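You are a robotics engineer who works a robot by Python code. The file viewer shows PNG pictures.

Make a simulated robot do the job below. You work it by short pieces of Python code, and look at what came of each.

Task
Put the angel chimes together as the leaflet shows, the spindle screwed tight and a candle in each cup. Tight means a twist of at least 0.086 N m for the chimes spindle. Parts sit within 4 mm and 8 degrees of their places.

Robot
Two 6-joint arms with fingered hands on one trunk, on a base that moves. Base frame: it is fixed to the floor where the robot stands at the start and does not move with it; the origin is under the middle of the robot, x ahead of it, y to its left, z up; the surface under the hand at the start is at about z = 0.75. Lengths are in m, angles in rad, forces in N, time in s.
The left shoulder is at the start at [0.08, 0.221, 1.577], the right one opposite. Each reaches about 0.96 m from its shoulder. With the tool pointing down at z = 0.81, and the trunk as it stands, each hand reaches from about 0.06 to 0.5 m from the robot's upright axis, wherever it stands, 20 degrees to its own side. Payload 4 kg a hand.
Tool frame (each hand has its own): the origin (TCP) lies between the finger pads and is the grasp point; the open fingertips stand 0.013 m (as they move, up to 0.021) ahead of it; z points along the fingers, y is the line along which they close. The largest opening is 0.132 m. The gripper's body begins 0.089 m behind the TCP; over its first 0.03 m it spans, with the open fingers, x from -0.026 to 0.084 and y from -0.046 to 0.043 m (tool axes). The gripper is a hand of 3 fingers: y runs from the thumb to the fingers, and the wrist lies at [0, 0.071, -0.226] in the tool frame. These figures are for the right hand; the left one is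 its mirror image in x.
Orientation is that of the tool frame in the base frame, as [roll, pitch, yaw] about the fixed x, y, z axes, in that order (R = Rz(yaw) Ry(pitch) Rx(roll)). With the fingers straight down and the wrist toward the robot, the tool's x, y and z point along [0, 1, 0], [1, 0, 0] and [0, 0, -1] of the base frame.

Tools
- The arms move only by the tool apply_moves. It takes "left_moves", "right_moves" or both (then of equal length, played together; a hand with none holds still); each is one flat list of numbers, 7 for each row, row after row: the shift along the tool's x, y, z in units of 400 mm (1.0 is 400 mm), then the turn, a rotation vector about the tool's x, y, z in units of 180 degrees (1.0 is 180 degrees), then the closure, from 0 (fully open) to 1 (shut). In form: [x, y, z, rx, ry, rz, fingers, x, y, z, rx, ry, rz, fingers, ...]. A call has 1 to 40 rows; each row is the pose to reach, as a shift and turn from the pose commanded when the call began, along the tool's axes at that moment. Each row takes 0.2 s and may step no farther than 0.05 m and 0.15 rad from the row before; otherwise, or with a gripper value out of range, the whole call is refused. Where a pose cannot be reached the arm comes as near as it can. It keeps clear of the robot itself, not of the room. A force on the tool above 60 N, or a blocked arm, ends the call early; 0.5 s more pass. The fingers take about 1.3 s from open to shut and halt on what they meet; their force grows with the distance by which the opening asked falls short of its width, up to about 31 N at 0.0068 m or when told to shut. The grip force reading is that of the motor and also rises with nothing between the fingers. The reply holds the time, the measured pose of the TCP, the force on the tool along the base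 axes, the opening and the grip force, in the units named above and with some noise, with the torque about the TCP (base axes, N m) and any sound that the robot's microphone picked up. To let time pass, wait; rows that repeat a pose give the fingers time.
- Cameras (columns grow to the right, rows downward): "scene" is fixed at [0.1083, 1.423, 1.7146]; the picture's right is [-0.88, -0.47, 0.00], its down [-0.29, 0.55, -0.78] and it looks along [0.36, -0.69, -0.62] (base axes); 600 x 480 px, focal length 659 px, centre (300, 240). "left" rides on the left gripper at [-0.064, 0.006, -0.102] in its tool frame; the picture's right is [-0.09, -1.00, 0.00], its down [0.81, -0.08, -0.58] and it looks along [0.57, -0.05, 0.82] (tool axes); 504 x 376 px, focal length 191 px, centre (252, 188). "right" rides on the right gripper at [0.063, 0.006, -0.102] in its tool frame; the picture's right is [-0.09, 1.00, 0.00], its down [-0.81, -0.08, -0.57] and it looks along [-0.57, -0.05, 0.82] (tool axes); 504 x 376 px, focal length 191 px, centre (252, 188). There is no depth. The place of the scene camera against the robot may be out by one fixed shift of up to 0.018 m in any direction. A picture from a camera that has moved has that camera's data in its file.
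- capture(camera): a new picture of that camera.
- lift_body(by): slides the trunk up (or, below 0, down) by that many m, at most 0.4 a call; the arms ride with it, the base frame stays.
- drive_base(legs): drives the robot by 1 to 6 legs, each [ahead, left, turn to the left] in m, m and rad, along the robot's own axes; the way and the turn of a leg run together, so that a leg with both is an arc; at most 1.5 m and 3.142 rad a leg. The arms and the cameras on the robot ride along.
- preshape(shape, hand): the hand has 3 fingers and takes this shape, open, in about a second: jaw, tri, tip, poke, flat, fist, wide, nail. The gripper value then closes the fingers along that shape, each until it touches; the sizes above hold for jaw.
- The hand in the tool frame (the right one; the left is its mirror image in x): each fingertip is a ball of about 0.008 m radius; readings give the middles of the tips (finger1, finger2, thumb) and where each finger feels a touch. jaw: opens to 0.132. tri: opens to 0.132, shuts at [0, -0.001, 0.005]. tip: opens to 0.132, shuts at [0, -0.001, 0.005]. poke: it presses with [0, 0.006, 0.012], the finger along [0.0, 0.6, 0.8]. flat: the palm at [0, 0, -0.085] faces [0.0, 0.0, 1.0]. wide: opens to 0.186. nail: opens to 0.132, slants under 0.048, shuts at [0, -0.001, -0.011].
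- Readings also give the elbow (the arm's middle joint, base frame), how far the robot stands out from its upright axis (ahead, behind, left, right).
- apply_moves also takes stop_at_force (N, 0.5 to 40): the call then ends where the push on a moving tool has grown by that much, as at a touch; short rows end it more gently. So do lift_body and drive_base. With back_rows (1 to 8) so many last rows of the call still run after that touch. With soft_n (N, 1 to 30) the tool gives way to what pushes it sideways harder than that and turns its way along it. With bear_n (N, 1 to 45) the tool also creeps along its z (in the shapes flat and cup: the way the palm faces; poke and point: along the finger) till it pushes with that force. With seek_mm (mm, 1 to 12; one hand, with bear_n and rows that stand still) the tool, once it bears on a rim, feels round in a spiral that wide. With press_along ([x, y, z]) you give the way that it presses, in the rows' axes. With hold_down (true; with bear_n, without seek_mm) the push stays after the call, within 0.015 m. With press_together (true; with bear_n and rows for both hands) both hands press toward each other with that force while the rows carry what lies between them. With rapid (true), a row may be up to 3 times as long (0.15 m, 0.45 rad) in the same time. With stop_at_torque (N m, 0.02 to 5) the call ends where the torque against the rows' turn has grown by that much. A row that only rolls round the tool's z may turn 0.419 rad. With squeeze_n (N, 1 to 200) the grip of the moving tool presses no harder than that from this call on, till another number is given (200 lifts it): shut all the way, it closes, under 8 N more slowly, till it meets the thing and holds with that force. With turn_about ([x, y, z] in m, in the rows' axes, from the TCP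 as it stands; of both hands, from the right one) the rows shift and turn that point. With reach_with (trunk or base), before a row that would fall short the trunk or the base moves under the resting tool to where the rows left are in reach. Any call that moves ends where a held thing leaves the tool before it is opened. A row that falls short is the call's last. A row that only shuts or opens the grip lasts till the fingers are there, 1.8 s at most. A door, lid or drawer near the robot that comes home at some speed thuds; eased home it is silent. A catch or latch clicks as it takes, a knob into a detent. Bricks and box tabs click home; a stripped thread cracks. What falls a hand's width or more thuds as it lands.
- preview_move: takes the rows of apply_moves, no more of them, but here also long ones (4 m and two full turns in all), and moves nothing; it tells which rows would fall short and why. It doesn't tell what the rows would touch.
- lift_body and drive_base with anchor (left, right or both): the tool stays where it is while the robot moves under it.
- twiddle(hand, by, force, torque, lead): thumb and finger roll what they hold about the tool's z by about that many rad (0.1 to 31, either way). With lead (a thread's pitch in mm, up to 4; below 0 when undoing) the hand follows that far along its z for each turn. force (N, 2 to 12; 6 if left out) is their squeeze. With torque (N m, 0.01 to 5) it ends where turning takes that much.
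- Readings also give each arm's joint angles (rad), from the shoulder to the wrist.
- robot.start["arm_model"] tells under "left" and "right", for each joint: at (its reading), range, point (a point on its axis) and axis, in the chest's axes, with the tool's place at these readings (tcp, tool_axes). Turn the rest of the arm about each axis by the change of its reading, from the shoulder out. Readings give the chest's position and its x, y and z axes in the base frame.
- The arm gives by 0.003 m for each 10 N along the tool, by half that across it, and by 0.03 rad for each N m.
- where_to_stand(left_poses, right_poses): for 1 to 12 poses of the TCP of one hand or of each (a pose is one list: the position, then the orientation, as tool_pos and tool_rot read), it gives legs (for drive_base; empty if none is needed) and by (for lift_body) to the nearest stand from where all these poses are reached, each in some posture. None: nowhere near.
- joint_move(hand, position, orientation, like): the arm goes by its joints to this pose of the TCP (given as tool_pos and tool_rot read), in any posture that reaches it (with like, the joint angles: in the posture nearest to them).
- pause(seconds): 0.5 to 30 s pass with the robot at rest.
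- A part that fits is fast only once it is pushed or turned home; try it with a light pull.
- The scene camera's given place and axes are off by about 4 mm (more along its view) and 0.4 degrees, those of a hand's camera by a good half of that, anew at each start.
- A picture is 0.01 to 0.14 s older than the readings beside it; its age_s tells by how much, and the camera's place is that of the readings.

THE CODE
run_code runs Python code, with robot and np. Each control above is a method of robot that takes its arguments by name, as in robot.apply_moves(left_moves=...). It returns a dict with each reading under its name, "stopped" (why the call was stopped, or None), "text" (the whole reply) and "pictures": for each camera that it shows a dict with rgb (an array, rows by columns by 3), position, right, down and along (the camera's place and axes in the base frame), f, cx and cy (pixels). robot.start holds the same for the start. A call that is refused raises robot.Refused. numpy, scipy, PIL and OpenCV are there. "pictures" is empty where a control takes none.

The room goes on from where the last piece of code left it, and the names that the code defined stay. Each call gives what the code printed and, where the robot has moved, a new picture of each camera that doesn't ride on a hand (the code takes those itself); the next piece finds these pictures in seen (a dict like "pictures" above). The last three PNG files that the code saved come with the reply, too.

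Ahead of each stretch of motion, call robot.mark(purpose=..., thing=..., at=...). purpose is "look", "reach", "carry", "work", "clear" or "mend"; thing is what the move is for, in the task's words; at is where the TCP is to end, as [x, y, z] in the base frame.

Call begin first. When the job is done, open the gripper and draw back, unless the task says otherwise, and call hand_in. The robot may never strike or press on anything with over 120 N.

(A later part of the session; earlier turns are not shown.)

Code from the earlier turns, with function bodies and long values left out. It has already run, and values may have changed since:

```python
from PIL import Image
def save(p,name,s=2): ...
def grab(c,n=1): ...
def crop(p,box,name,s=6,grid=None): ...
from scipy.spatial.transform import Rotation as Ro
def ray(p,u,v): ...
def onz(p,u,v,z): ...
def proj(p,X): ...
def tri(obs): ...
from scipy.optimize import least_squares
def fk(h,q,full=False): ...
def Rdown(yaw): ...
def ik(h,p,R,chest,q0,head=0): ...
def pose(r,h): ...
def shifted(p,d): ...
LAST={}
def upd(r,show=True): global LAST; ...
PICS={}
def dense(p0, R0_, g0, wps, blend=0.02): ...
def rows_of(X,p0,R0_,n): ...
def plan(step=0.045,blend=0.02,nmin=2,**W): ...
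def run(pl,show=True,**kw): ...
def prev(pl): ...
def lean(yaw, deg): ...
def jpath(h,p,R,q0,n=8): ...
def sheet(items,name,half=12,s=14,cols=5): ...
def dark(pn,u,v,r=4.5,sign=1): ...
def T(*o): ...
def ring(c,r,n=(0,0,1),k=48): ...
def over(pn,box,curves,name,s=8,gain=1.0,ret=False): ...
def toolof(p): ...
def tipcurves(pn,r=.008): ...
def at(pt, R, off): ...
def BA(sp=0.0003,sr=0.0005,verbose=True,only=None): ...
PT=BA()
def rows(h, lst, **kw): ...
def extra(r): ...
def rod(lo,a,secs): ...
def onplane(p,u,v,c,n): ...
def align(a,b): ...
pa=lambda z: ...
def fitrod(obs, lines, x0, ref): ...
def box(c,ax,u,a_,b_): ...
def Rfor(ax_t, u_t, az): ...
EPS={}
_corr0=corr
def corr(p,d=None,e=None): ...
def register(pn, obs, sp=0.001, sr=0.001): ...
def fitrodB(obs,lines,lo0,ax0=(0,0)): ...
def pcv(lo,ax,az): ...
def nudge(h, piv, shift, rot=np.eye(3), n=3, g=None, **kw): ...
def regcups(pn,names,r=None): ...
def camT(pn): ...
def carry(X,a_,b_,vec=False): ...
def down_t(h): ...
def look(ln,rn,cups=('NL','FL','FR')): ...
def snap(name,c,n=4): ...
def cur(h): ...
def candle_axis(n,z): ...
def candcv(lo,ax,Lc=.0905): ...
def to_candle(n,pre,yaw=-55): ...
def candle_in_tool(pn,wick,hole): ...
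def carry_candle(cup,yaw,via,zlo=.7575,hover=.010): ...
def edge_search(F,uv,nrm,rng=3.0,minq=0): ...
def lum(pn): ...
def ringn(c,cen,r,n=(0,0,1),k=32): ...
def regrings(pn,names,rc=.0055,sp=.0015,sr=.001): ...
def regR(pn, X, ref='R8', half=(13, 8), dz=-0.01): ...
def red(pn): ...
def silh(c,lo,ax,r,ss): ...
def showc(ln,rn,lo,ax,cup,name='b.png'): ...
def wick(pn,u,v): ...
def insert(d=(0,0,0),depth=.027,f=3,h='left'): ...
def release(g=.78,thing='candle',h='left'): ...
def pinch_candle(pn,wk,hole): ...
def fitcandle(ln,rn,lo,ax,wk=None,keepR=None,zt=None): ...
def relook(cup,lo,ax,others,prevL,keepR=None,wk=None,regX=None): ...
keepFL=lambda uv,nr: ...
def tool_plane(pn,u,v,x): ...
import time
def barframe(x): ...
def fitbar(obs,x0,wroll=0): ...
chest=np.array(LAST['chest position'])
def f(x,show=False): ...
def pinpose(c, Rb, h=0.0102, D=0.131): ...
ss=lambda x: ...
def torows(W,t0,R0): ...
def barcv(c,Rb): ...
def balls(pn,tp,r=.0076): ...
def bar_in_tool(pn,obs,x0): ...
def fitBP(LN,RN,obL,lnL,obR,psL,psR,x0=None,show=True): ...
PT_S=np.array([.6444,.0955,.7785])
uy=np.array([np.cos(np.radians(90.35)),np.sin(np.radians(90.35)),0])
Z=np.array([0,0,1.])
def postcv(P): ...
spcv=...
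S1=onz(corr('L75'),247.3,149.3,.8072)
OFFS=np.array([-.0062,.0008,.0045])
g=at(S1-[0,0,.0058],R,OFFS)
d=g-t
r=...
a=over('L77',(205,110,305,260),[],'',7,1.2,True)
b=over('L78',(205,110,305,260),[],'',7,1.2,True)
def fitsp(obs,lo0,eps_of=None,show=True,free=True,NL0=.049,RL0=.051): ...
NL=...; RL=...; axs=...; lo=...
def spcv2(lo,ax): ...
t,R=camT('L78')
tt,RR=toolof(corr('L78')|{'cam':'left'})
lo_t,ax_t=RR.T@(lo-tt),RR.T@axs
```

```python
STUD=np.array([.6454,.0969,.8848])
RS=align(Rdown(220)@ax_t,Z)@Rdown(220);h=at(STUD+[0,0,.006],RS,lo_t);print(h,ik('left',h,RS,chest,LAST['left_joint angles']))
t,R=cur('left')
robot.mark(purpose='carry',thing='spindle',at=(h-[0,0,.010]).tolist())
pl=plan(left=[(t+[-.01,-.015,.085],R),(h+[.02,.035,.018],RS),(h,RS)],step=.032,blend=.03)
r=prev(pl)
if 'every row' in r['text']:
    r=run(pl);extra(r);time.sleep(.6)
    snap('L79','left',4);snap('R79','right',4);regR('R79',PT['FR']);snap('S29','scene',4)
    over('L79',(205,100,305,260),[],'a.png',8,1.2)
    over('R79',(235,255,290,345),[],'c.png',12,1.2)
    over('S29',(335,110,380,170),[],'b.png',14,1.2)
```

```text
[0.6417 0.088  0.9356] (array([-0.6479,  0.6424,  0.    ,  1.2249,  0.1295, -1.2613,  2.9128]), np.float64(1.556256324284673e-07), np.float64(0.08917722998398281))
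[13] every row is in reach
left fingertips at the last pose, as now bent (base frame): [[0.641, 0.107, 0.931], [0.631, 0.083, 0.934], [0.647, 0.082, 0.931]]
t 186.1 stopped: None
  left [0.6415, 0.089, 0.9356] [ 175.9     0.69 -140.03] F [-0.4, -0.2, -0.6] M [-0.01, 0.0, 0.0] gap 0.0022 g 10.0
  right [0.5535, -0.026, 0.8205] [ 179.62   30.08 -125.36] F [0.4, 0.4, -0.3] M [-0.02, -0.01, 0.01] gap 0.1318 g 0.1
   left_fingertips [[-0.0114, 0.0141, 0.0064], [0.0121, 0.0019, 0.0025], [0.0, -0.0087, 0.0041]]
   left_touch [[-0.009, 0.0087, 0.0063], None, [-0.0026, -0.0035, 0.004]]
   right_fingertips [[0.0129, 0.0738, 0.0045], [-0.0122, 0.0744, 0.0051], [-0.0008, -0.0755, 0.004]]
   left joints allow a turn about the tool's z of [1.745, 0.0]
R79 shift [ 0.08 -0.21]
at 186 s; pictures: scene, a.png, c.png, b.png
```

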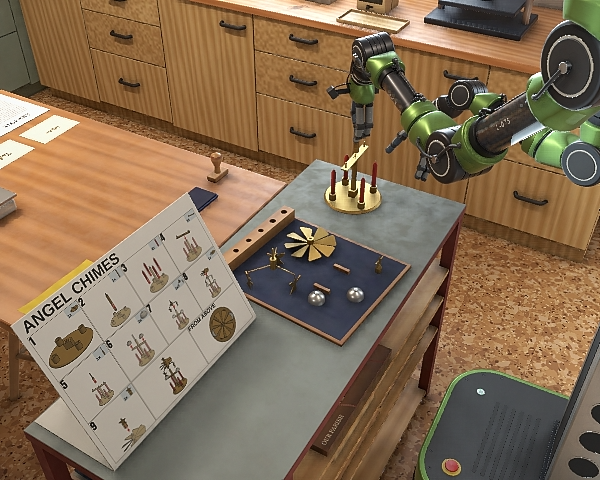

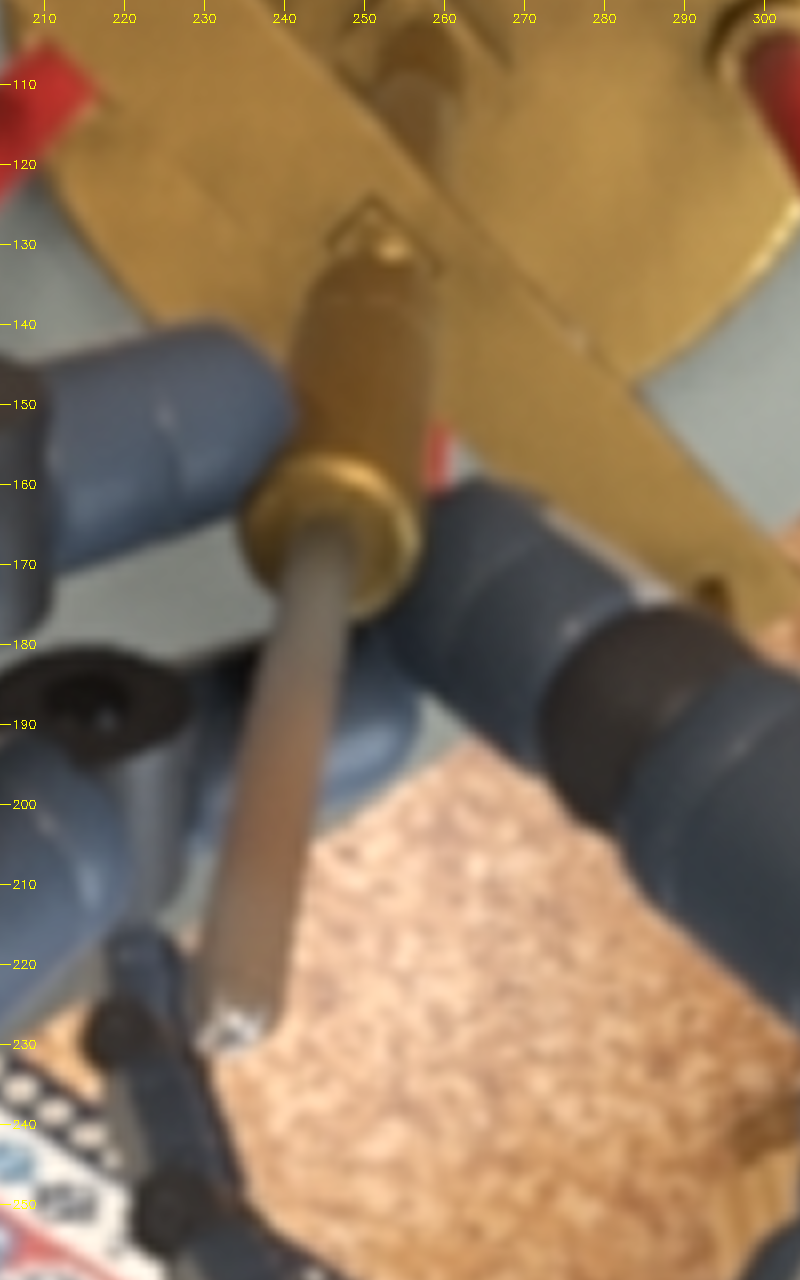

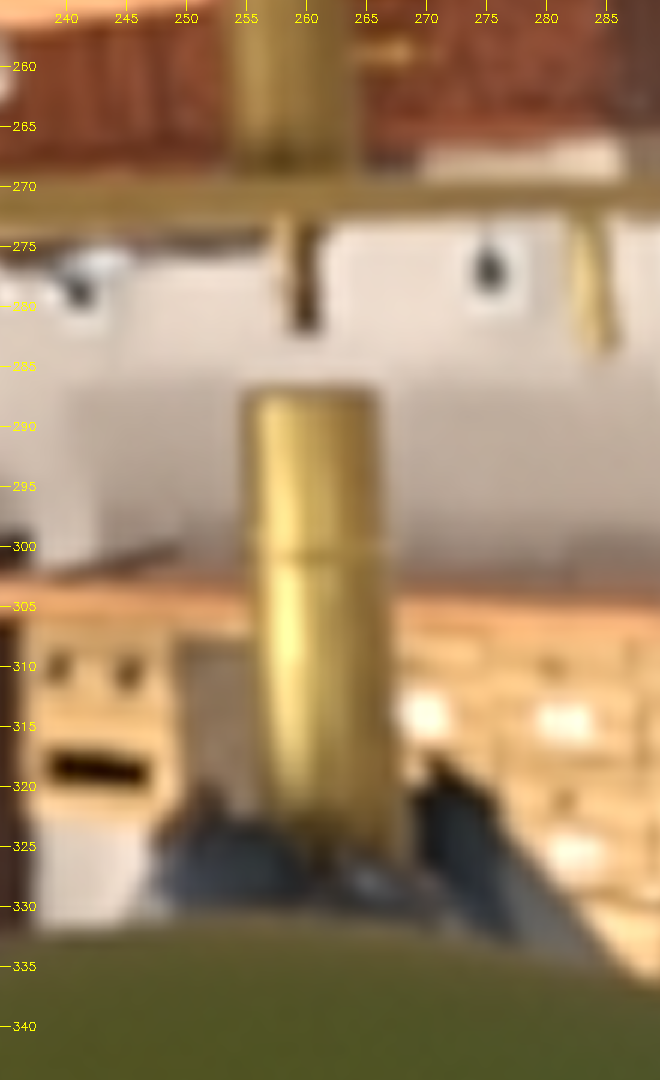

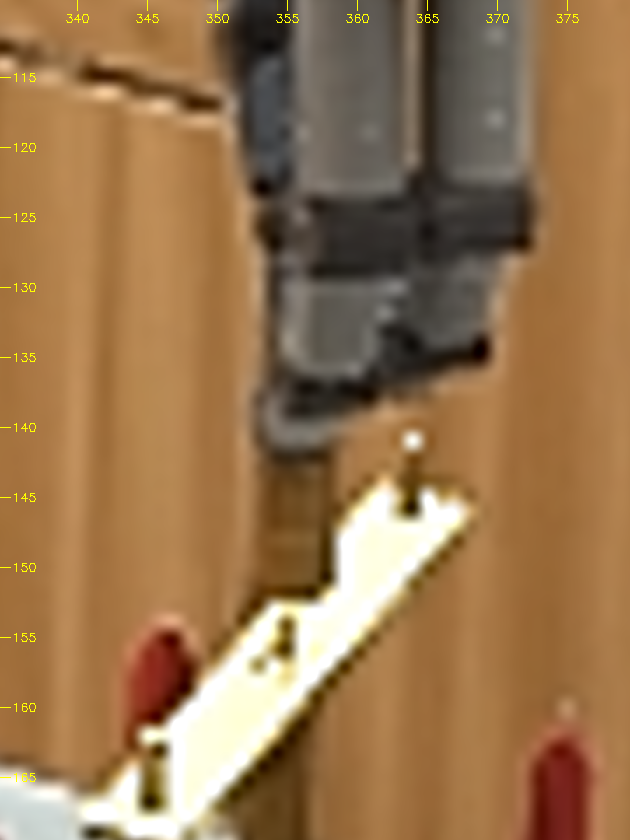

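```python
def edgefit(pn,v0,v1,uL,uR,sl=0):
    # left and right silhouette edges of a near-vertical rod, by colour gradient
    A=PICS[pn]['rgb'].astype(float);out=[]
    for v in range(v0,v1):
        row=[]
        for uc in (uL+sl*(v-v0),uR+sl*(v-v0)):
            us=np.arange(int(round(uc))-2,int(round(uc))+3);g_=np.abs(A[v,us+1,2]-A[v,us-1,2]);w_=np.clip(g_-.3*g_.max(),0,None);row.append((w_*us).sum()/w_.sum())
        out.append([v]+row)
    return np.array(out)
E=edgefit('R79',289,318,254.7,266.3,.052);pf=np.polyfit(E[:,0],E[:,1:].mean(1),1);print('nut',pf[0],np.polyval(pf,286.8),(E[:,2]-E[:,1]).mean())
E=edgefit('R79',276,281,257.6,261.3,.06);print('stud',E[:,0].mean(),E[:,1:].mean(0),E[:,1:].mean())
over('L79',(236,118,268,146),[],'a.png',30,1.5)
over('L79',(220,150,265,240),[],'b.png',12,1.3)
over('S29',(345,135,368,165),[],'c.png',30,1.0)
```

```text
nut 0.08589982959543133 260.19215148302055 10.460792718042653
stud 278.0 [258.4714 260.8357] 259.65354322640394
at 186 s; pictures: a.png, b.png, c.png
```

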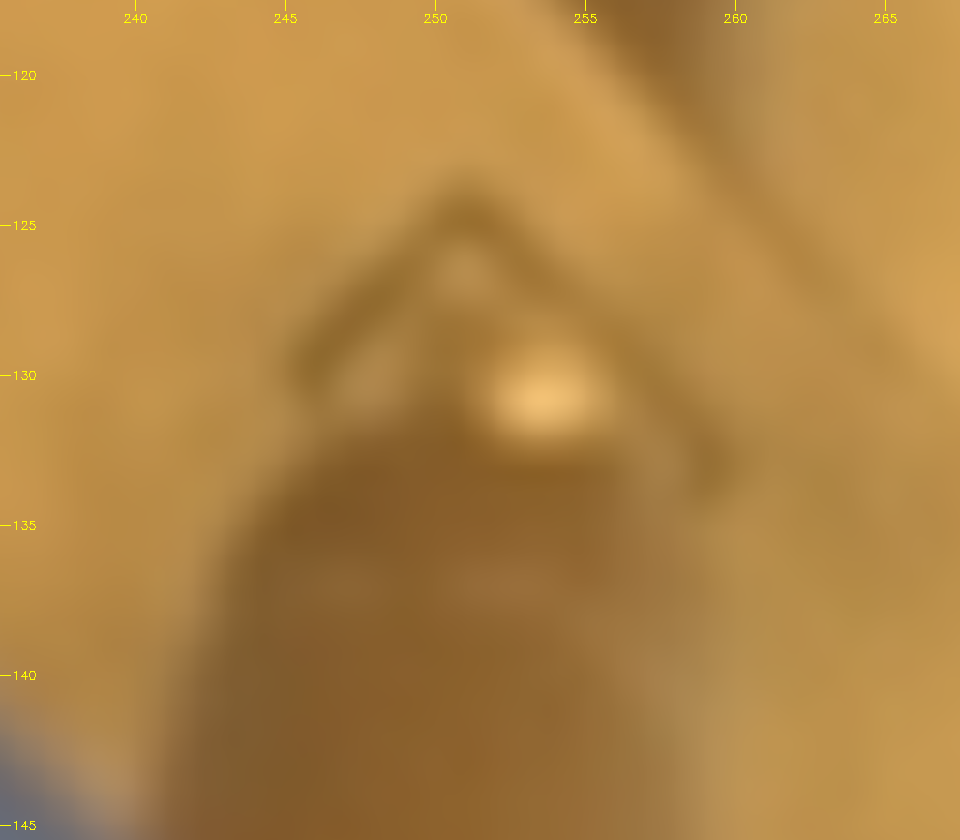

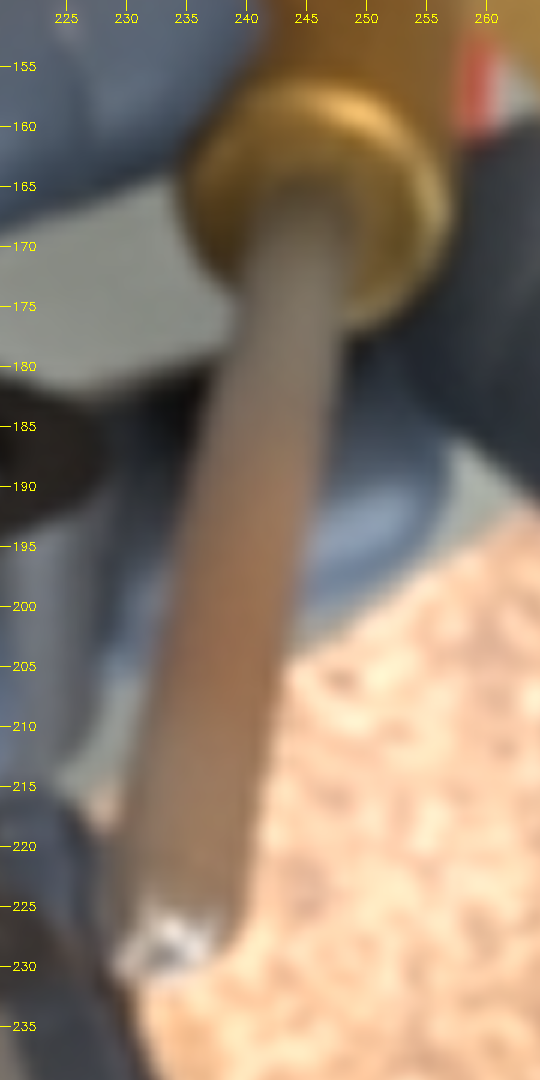

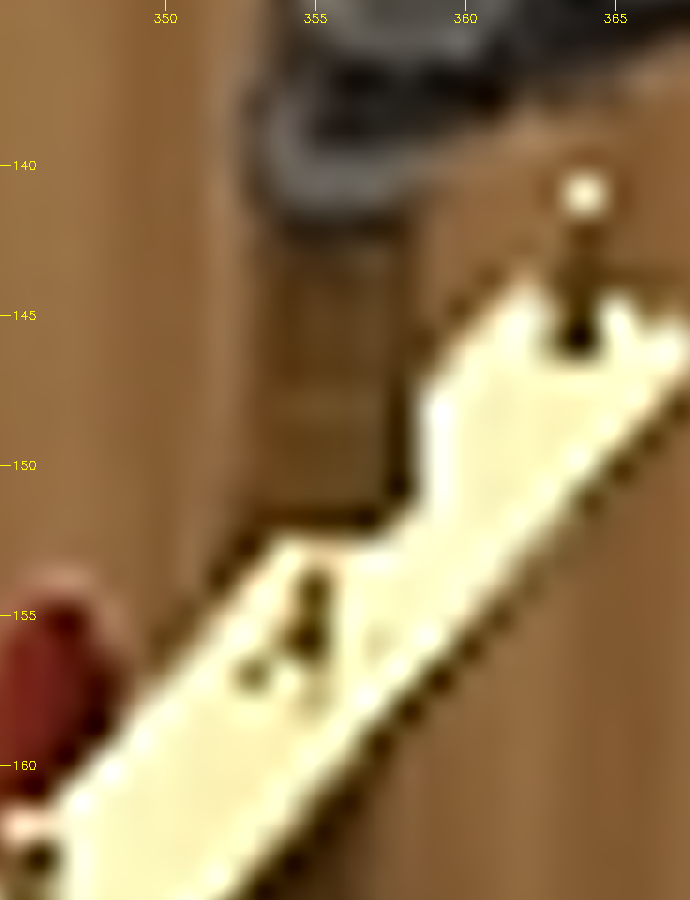

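```python
def lineerr(p,A,B,u,v):
    a,b=proj(p,np.array([A,B]));d=(b-a)/np.linalg.norm(b-a);return d[0]*(v-a[1])-d[1]*(u-a[0])
def fitNS(LN,obs,lines,lo0):
    def f(x):
        lo=x[:3];ax=np.array([x[3],x[4],1]);ax/=np.linalg.norm(ax);H=x[5:8];pa=(H-PT_S)/np.linalg.norm(H-PT_S);e=[]
        PP={'b':lo,'t':lo+ax*NL,'r':lo+ax*(NL+RL),'h':H,'s':H+pa*.0102,'base':PT_S}
        cam=lambda pn:_corr0(pn,None,x[8:14]) if pn==LN else corr(pn)
        for pn,s,u,v in obs: e+=list((proj(cam(pn),PP[s])-[u,v])/.3)
        for pn,u,v in lines: e.append(lineerr(cam(pn),lo,lo+ax*.05,u,v)/.3)
        return np.r_[e,x[8:11]/.0012,x[11:14]/.003,(H-[.6453,.0967,.8748])/.001]
    s=least_squares(f,np.r_[lo0,0,0,.6453,.0967,.8748,np.zeros(6)],x_scale=1e-3);x=s.x;ax=np.array([x[3],x[4],1]);ax/=np.linalg.norm(ax);EPS[LN]=x[8:14]
    H=x[5:8];pa=(H-PT_S)/np.linalg.norm(H-PT_S)
    print('res',(s.fun[:-9]*.3).round(1),'\nlo',x[:3],'tilt',np.degrees(ax[:2]).round(1),'H',H,'post tilt',np.degrees(pa[:2]).round(1),'eps',(x[8:]*1e3).round(1),'\nlo - stud tip (mm)',((x[:3]-H-pa*.0102)*1e3).round(2))
    return x[:3],ax,H,pa
lo,axs,H,pa=fitNS('L79',[('L79','h',252.5,131.5),('L79','t',245.6,166.9),('L79','r',233,229),('L79','b',250.8,139.4),('R79','b',260.2,286.9),('R79','s',259.8,282.6),('R79','h',259.2,272.9)],[('R79',262.3,315)],STUD+[0,0,.005])
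print(proj(corr('S29'),lo),proj(corr('S29'),H+pa*.005))
over('L79',(236,118,268,146),spcv2(lo,axs)+[box(H,Z,uy,.0099,.0069),ring(H,.0025)],'a.png',30,1.5)
```

```text
res [ 0.1 -0.1 -0.2 -0.1  0.   0.1  0.1  0.1  0.3 -0.1  0.  -0.2  0.1  0.3 -0.4] 
lo [0.643  0.0952 0.8894] tilt [1.1 0.5] H [0.6444 0.0961 0.8745] post tilt [-0.   0.4] eps [-0.8 -0.8 -1.   1.3  0.2  0.5] 
lo - stud tip (mm) [-1.4  -1.01  4.72]
[355.5675 151.5222] [354.6741 155.0145]
at 186 s; pictures: a.png
```

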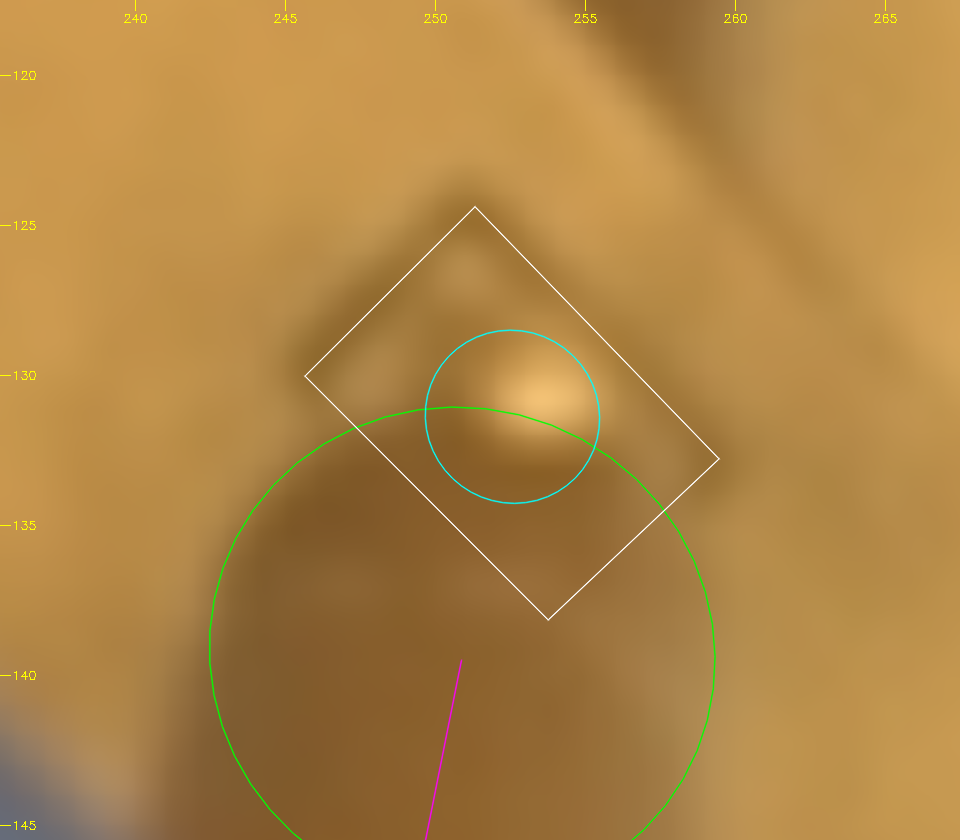

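```python
rot=Ro.from_rotvec(.8*Ro.from_matrix(align(axs,pa)).as_rotvec()).as_matrix()
r=nudge('left',lo,[.0013,.00095,-.003],rot,n=2);time.sleep(.6)
snap('L80','left',4);snap('R80','right',4);regR('R80',PT['FR']);snap('S30','scene',6)
E=edgefit('R80',287,316,254.2,265.8,.052);pf=np.polyfit(E[:,0],E[:,1:].mean(1),1);print('nut',pf[0],np.polyval(pf,284))
over('L80',(236,118,268,146),[],'a.png',30,1.5)
over('R80',(240,262,280,305),[],'b.png',20,1.2)
a=over('L80',(220,150,265,240),[],'',10,1.3,True);b=over('S30',(345,135,368,165),[],'',30,1.0,True);Image.fromarray(np.hstack([a,b])).save('c.png')
```

```text
t 186.9 stopped: None
  left [0.6416, 0.0887, 0.9319] [ 176.41    1.09 -140.03] F [0.9, -0.5, -0.5] M [0.01, 0.02, -0.02] gap 0.0022 g 10.2
  right [0.5534, -0.026, 0.8205] [ 179.62   30.08 -125.36] F [0.0, 0.3, 0.2] M [0.03, 0.02, 0.01] gap 0.1318 g 0.0
R80 shift [ 0.13 -0.14]
nut 0.09105764609282636 259.94852747903263
at 187 s; pictures: scene, a.png, b.png, c.png
```

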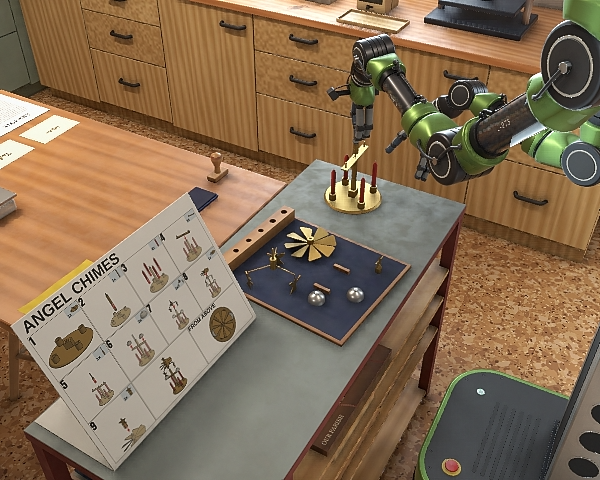

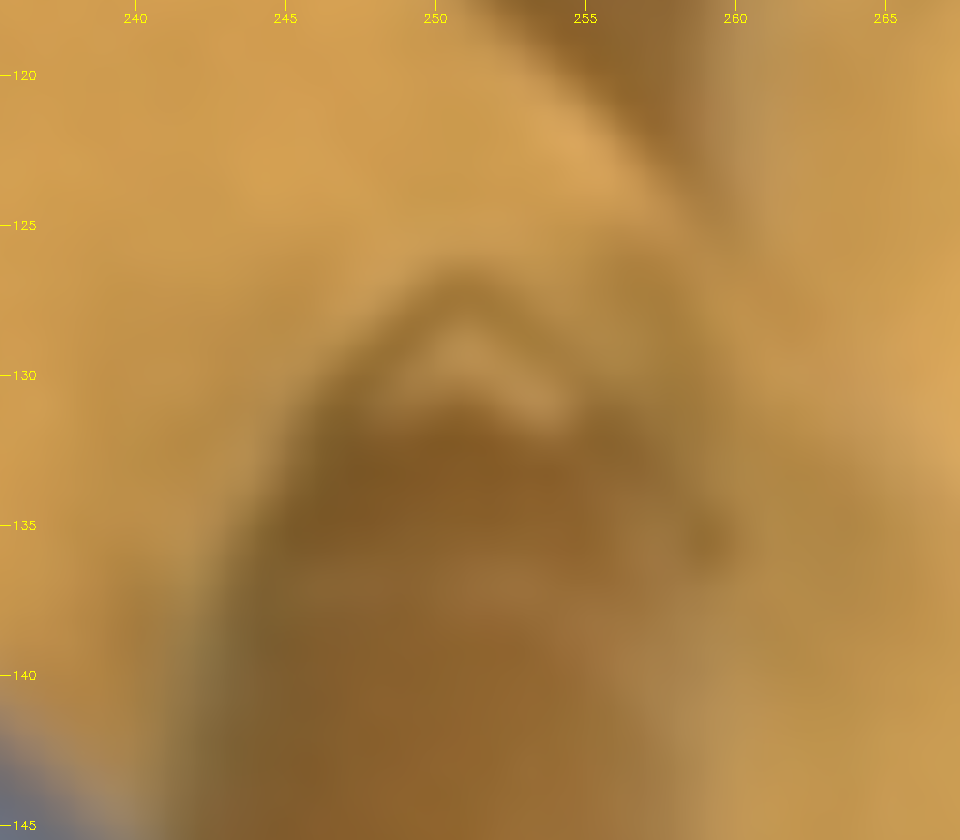

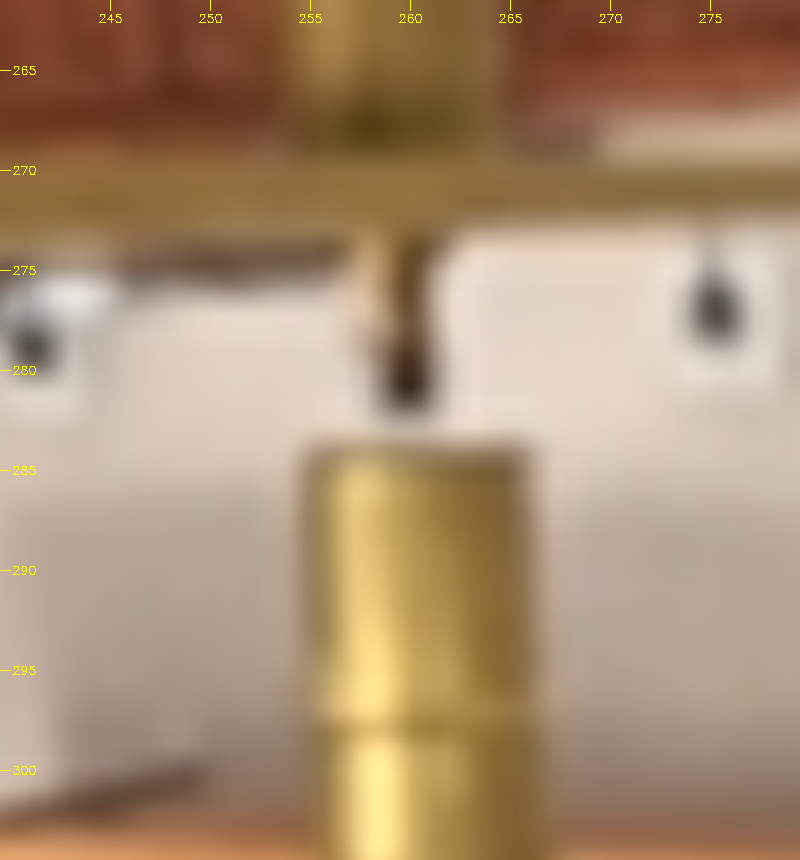

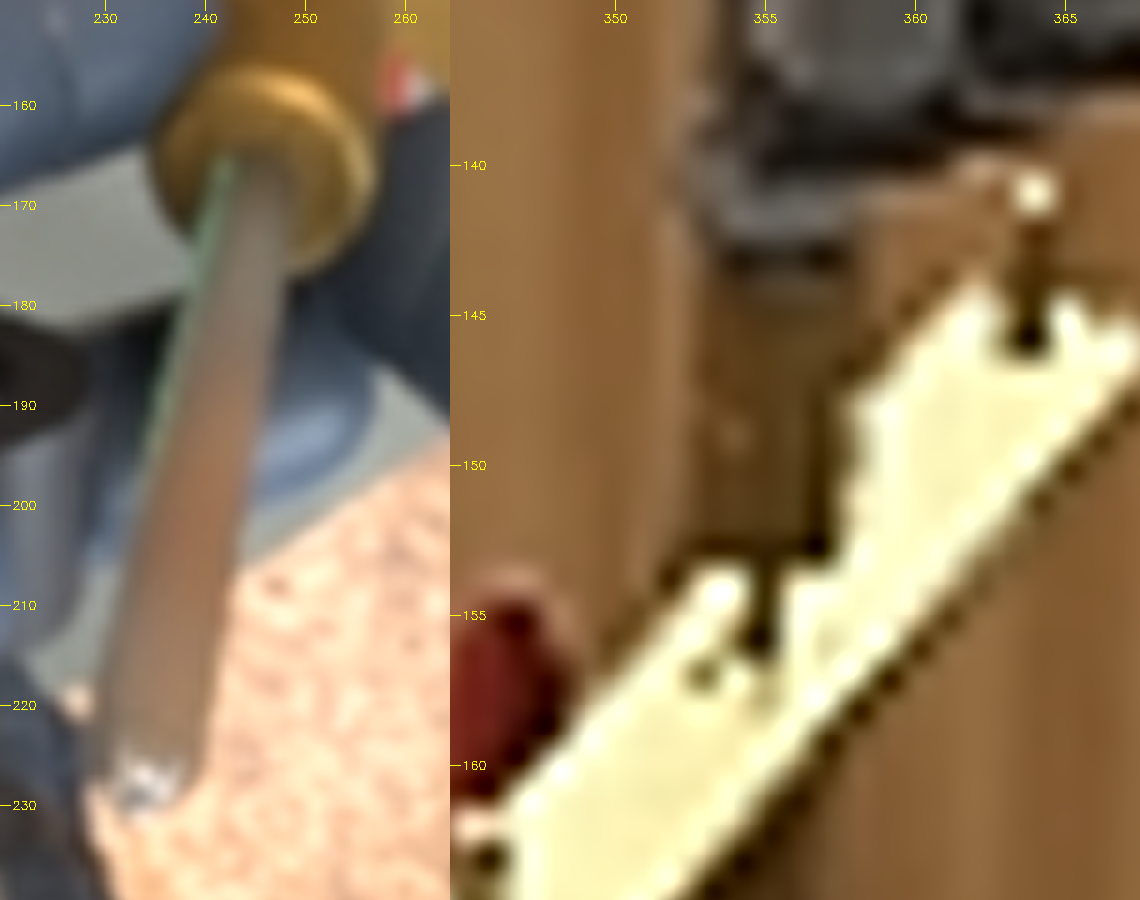

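```python
lo,axs,H,pa=fitNS('L80',[('L80','h',252.4,134.1),('L80','t',245.6,166.9),('L80','r',233,229),('L80','b',250.8,139.4),('R80','b',260.1,283.7),('R80','s',259.85,282.5),('R80','h',259.25,272.9)],[('R80',262.3,312)],STUD+[0,0,.002])
d=np.clip(-(lo-H-pa*.0102)*[1,1,0],-.0006,.0006)*.7
z0=cur('left')[0][2]
r=rows('left',[(d-[0,0,z],1.0) for z in (.0005,.002,.0035,.005,.0065,.008,.0095,.011)],stop_at_force=2);extra(r);time.sleep(.6);print('down',z0-cur('left')[0][2])
snap('L81','left',4);snap('R81','right',4);regR('R81',PT['FR'])
a=over('L80',(215,115,280,245),[],'',7,1.3,True);b=over('L81',(215,115,280,245),[],'',7,1.3,True);Image.fromarray(np.hstack([a,b])).save('a.png')
over('R81',(240,262,280,325),[],'b.png',16,1.2)
```

```text
res [ 0.  -0.1 -0.1 -0.1  0.   0.   0.1  0.1  0.2 -0.1 -0.  -0.2  0.   0.2 -0.3] 
lo [0.6438 0.0962 0.886 ] tilt [0.1 0.3] H [0.6446 0.0963 0.8744] post tilt [0.1 0.5] eps [-0.1 -0.7 -0.8  1.   0.4  0.3] 
lo - stud tip (mm) [-0.8  -0.17  1.43]
t 188.7 stopped: None
  left [0.6427, 0.0892, 0.9228] [ 176.3     1.32 -140.09] F [-0.3, -0.2, 0.1] M [0.04, 0.02, 0.02] gap 0.0024 g 9.6
  right [0.5534, -0.026, 0.8206] [ 179.62   30.08 -125.36] F [0.0, -0.9, -0.7] M [-0.03, 0.0, -0.01] gap 0.1318 g 0.0
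   left_fingertips [[-0.0114, 0.0141, 0.0064], [0.0121, 0.0019, 0.0025], [0.0009, -0.01, 0.0042]]
   left_touch [[-0.0099, 0.0094, 0.005], None, [-0.003, -0.0043, 0.0043]]
   right_fingertips [[0.0129, 0.0738, 0.0045], [-0.0122, 0.0744, 0.0051], [-0.0008, -0.0755, 0.004]]
   left joints allow a turn about the tool's z of [1.571, 0.0]
down 0.009161405620715213
R81 shift [ 0.11 -0.16]
at 189 s; pictures: scene, a.png, b.png
```

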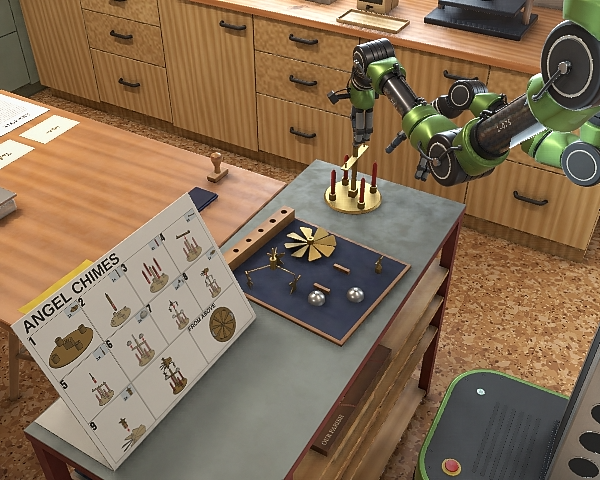

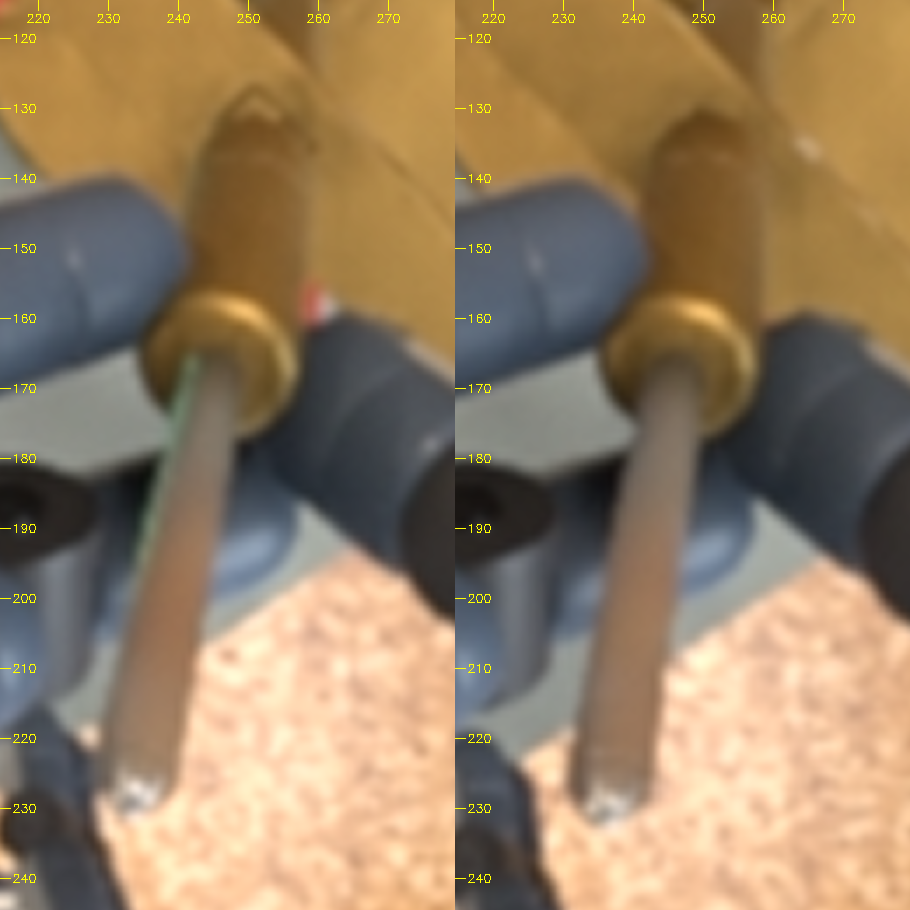

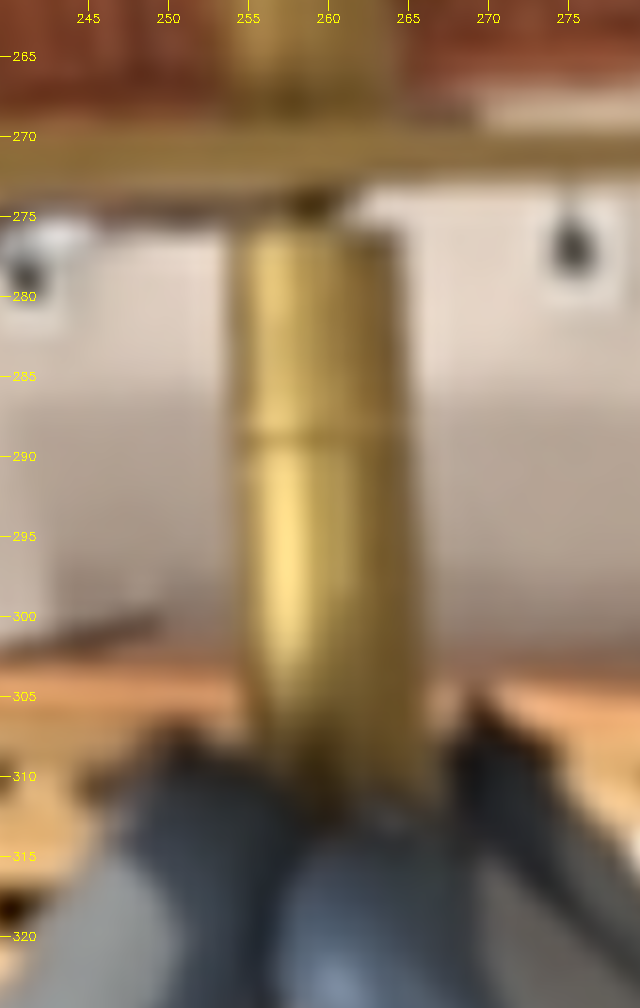

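```python
def nut_in_tool(pn,top,tip):
    p=_corr0(pn);t,R=toolof(pn)
    def f(x):
        ax=np.array([x[3],x[4],-1]);ax/=np.linalg.norm(ax)
        return np.r_[proj(p,t+R@x[:3])-top,proj(p,t+R@(x[:3]+ax*RL))-tip,(x[2]-ztop)/.0005]
    s=least_squares(f,[-.006,.003,-.002,0,0],x_scale=1e-3);ax=np.array([s.x[3],s.x[4],-1]);return s.x[:3],ax/np.linalg.norm(ax)
ztop=-.0022
top_t,ax_t=nut_in_tool('L81',(246.5,167),(236.3,229.5));print(top_t,ax_t,top_t-ax_t*.007)
t,R=cur('left');print('axis in base',R@ax_t,t+R@top_t)
for yaw in (120,110,100,90):
    q,e,m=ik('left',at([.645,.0965,.917],yaw,[-.006,.003,.0045]),Rdown(yaw),chest,LAST['left_joint angles']);print(yaw,q.round(2),round(e,4),round(m,2))
def turnrows(Pt,R,degs,dz,cl):
    # rows that turn about the vertical through the tool point Pt; degs clockwise from above
    out=[];z_t=R.T@np.array([0,0,-1.])
    for a,z,c_ in zip(degs,dz,cl):
        rv=z_t*np.radians(a);d=Pt-Ro.from_rotvec(rv).as_matrix()@Pt+z_t*z
        out.append(np.r_[d/.4,rv/np.pi,c_])
    return np.array(out)
def prof(total,mx=8.3):
    n=int(np.ceil(abs(total)/mx))+1;w=np.ones(n);w[0]=w[-1]=.5;return total*w.cumsum()/w.sum()
PN=np.array([-.0063,.0028,.0047]);a=prof(104)
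pl={'left_moves':turnrows(PN,R,a,.0004+a/360*.00125,np.ones(len(a)))};r=prev(pl)
```

```text
[-0.0075  0.0028 -0.0022] [-0.0469  0.0554 -0.9974] [-0.0071  0.0025  0.0048]
axis in base [0.0238 0.0077 0.9997] [0.6466 0.0957 0.9255]
120 [-0.55  0.94  0.    0.62  0.64 -1.87  1.17] 0.0 0.14
110 [-0.56  1.03  0.    0.44  0.57 -1.89  0.98] 0.0 0.11
100 [-0.57  1.14  0.    0.21  0.48 -1.86  0.76] 0.0026 0.14
90 [-0.58  1.15  0.    0.21  0.39 -1.91  0.61] 0.0076 0.09
[14] every row is in reach
left fingertips at the last pose, as now bent (base frame): [[0.658, 0.096, 0.916], [0.636, 0.112, 0.919], [0.631, 0.096, 0.916]]
at 189 s; pictures: scene
```

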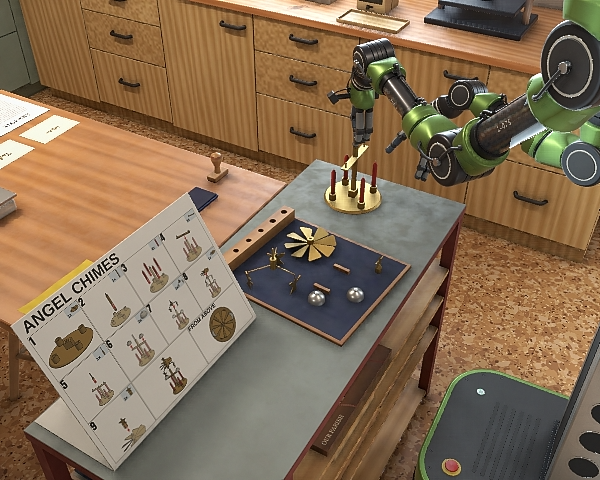

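```python
PN=np.array([-.0064,.0027,.0047]);a=prof(100)
robot.mark(purpose='work',thing='spindle',at=(t+R@PN-Ro.from_euler('z',-100,degrees=True).as_matrix()@R@PN).tolist())
r=run({'left_moves':turnrows(PN,R,a,.0005+a/360*.00125,np.ones(len(a)))},stop_at_torque=.08);extra(r);time.sleep(.6)
snap('L82','left',4);snap('R82','right',4);regR('R82',PT['FR'])
a_=over('L81',(215,115,280,245),[],'',7,1.3,True);b=over('L82',(215,115,280,245),[],'',7,1.3,True);Image.fromarray(np.hstack([a_,b])).save('a.png')
a_=over('R81',(240,255,280,325),[],'',14,1.2,True);b=over('R82',(240,255,280,325),[],'',14,1.2,True);Image.fromarray(np.hstack([a_,b])).save('b.png')
```

```text
t 191.9 stopped: None
  left [0.6406, 0.0984, 0.9218] [176.3    1.66 119.81] F [-0.3, 1.1, 3.7] M [-0.03, -0.01, 0.04] gap 0.0031 g 9.5
  right [0.5533, -0.026, 0.8206] [ 179.62   30.08 -125.36] F [-0.4, 0.1, -0.5] M [-0.02, 0.0, 0.01] gap 0.1318 g 0.2
   left_fingertips [[-0.0116, 0.013, 0.0069], [0.0121, 0.0019, 0.0025], [0.0002, -0.0087, 0.0039]]
   left_touch [[-0.0085, 0.0093, 0.0048], None, [-0.0018, -0.0039, 0.0034]]
   right_fingertips [[0.0129, 0.0738, 0.0045], [-0.0122, 0.0744, 0.0051], [-0.0008, -0.0755, 0.004]]
   left joints allow a turn about the tool's z of [0.524, -1.745]
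R82 shift [ 0.06 -0.27]
at 192 s; pictures: scene, a.png, b.png
```

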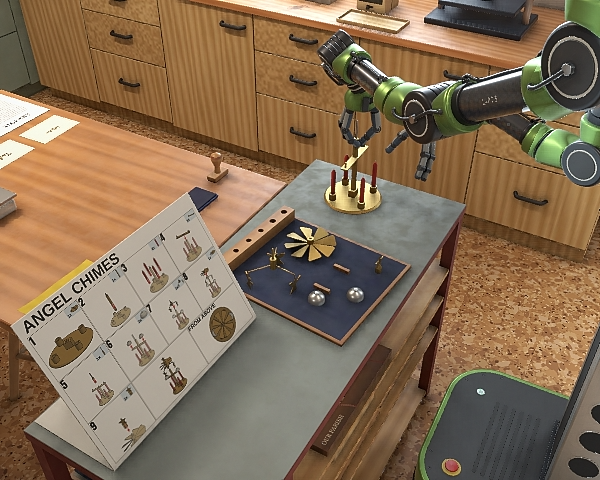

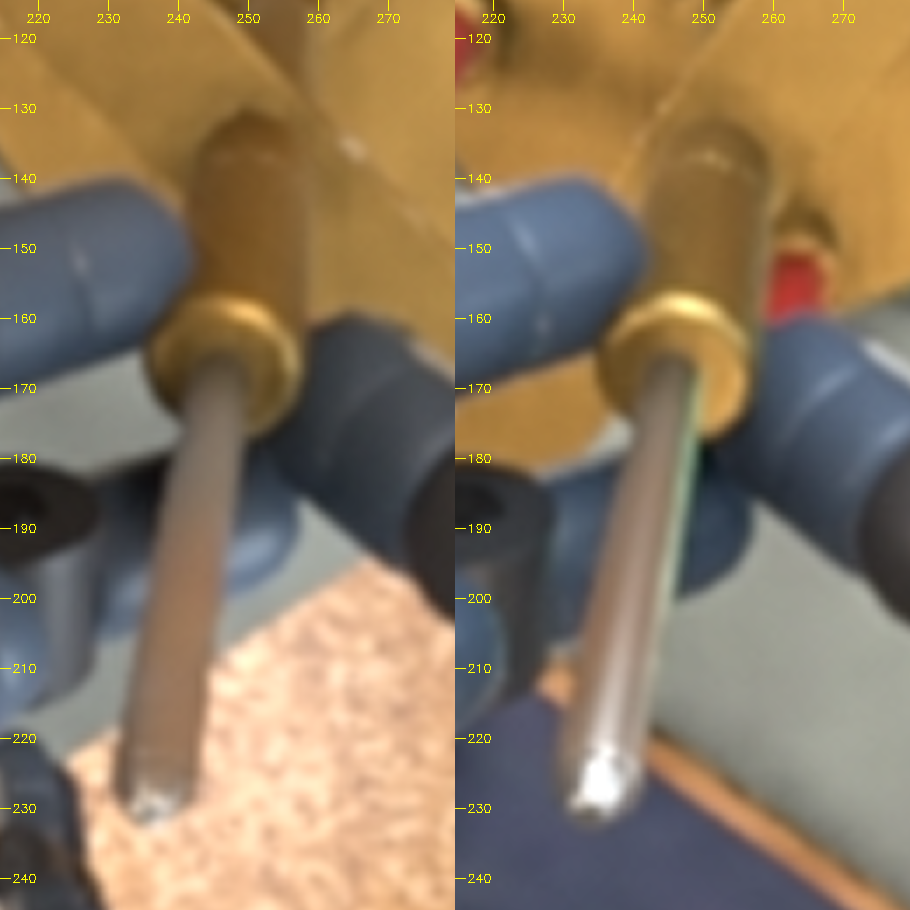

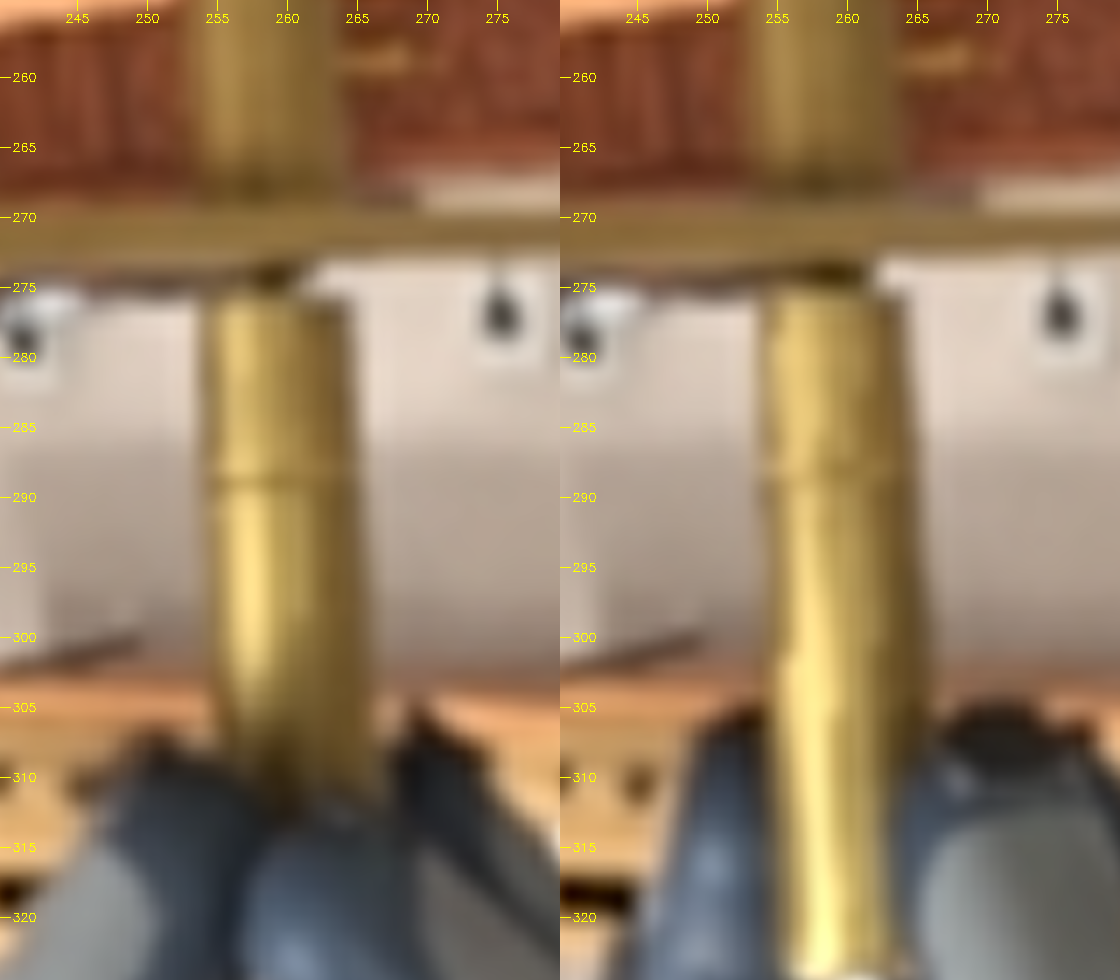

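```python
t,R=cur('left');Pw=t+R@PN;print(Pw)
robot.mark(purpose='work',thing='spindle',at=at(Pw,220,PN).tolist())
a=prof(100);Rv=Rdown(120);rv0=Ro.from_matrix(Rv@R.T).as_rotvec();W=[(t+[0,0,.0003],R,.865)]
PO=np.array([-.0063,.0015,.0047])
for k,ak in enumerate(a):
    s=ak/100;Rk=Ro.from_euler('z',ak,degrees=True).as_matrix()@Ro.from_rotvec(rv0*s).as_matrix()@R
    W.append((Pw+[0,0,.0003-.001*s]-Rk@(PN+(PO-PN)*s),Rk,.865))
r=run({'left_moves':torows(W,t,R)});extra(r);time.sleep(.5)
snap('L83','left',3);snap('R83','right',3);regR('R83',PT['FR'])
ztop=-.0025;print(nut_in_tool('L83',(249,168),(245,235)))
over('L83',(195,115,305,255),tipcurves('L83'),'a.png',7,1.3)
over('R83',(235,255,285,330),[],'b.png',14,1.2)
```

```text
[0.6458 0.0943 0.9185]
t 197.8 stopped: None
  left [0.6403, 0.0902, 0.9212] [ 179.62    0.   -140.09] F [-0.7, -0.5, 0.4] M [0.01, -0.01, -0.01] gap 0.0181 g 0.0
  right [0.5534, -0.026, 0.8205] [ 179.62   30.08 -125.36] F [0.1, 0.8, 0.1] M [-0.04, -0.05, 0.01] gap 0.1318 g 0.2
   left_fingertips [[-0.0115, 0.0173, 0.0054], [0.0114, 0.0168, 0.0044], [-0.0001, -0.0182, 0.0038]]
   right_fingertips [[0.0129, 0.0738, 0.0045], [-0.0122, 0.0744, 0.0051], [-0.0008, -0.0755, 0.004]]
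   left joints allow a turn about the tool's z of [1.92, 0.0]
R83 shift [ 0.1  -0.23]
(array([-0.0071,  0.0013, -0.0025]), array([-0.011 ,  0.0194, -0.9998]))
at 198 s; pictures: scene, a.png, b.png
```

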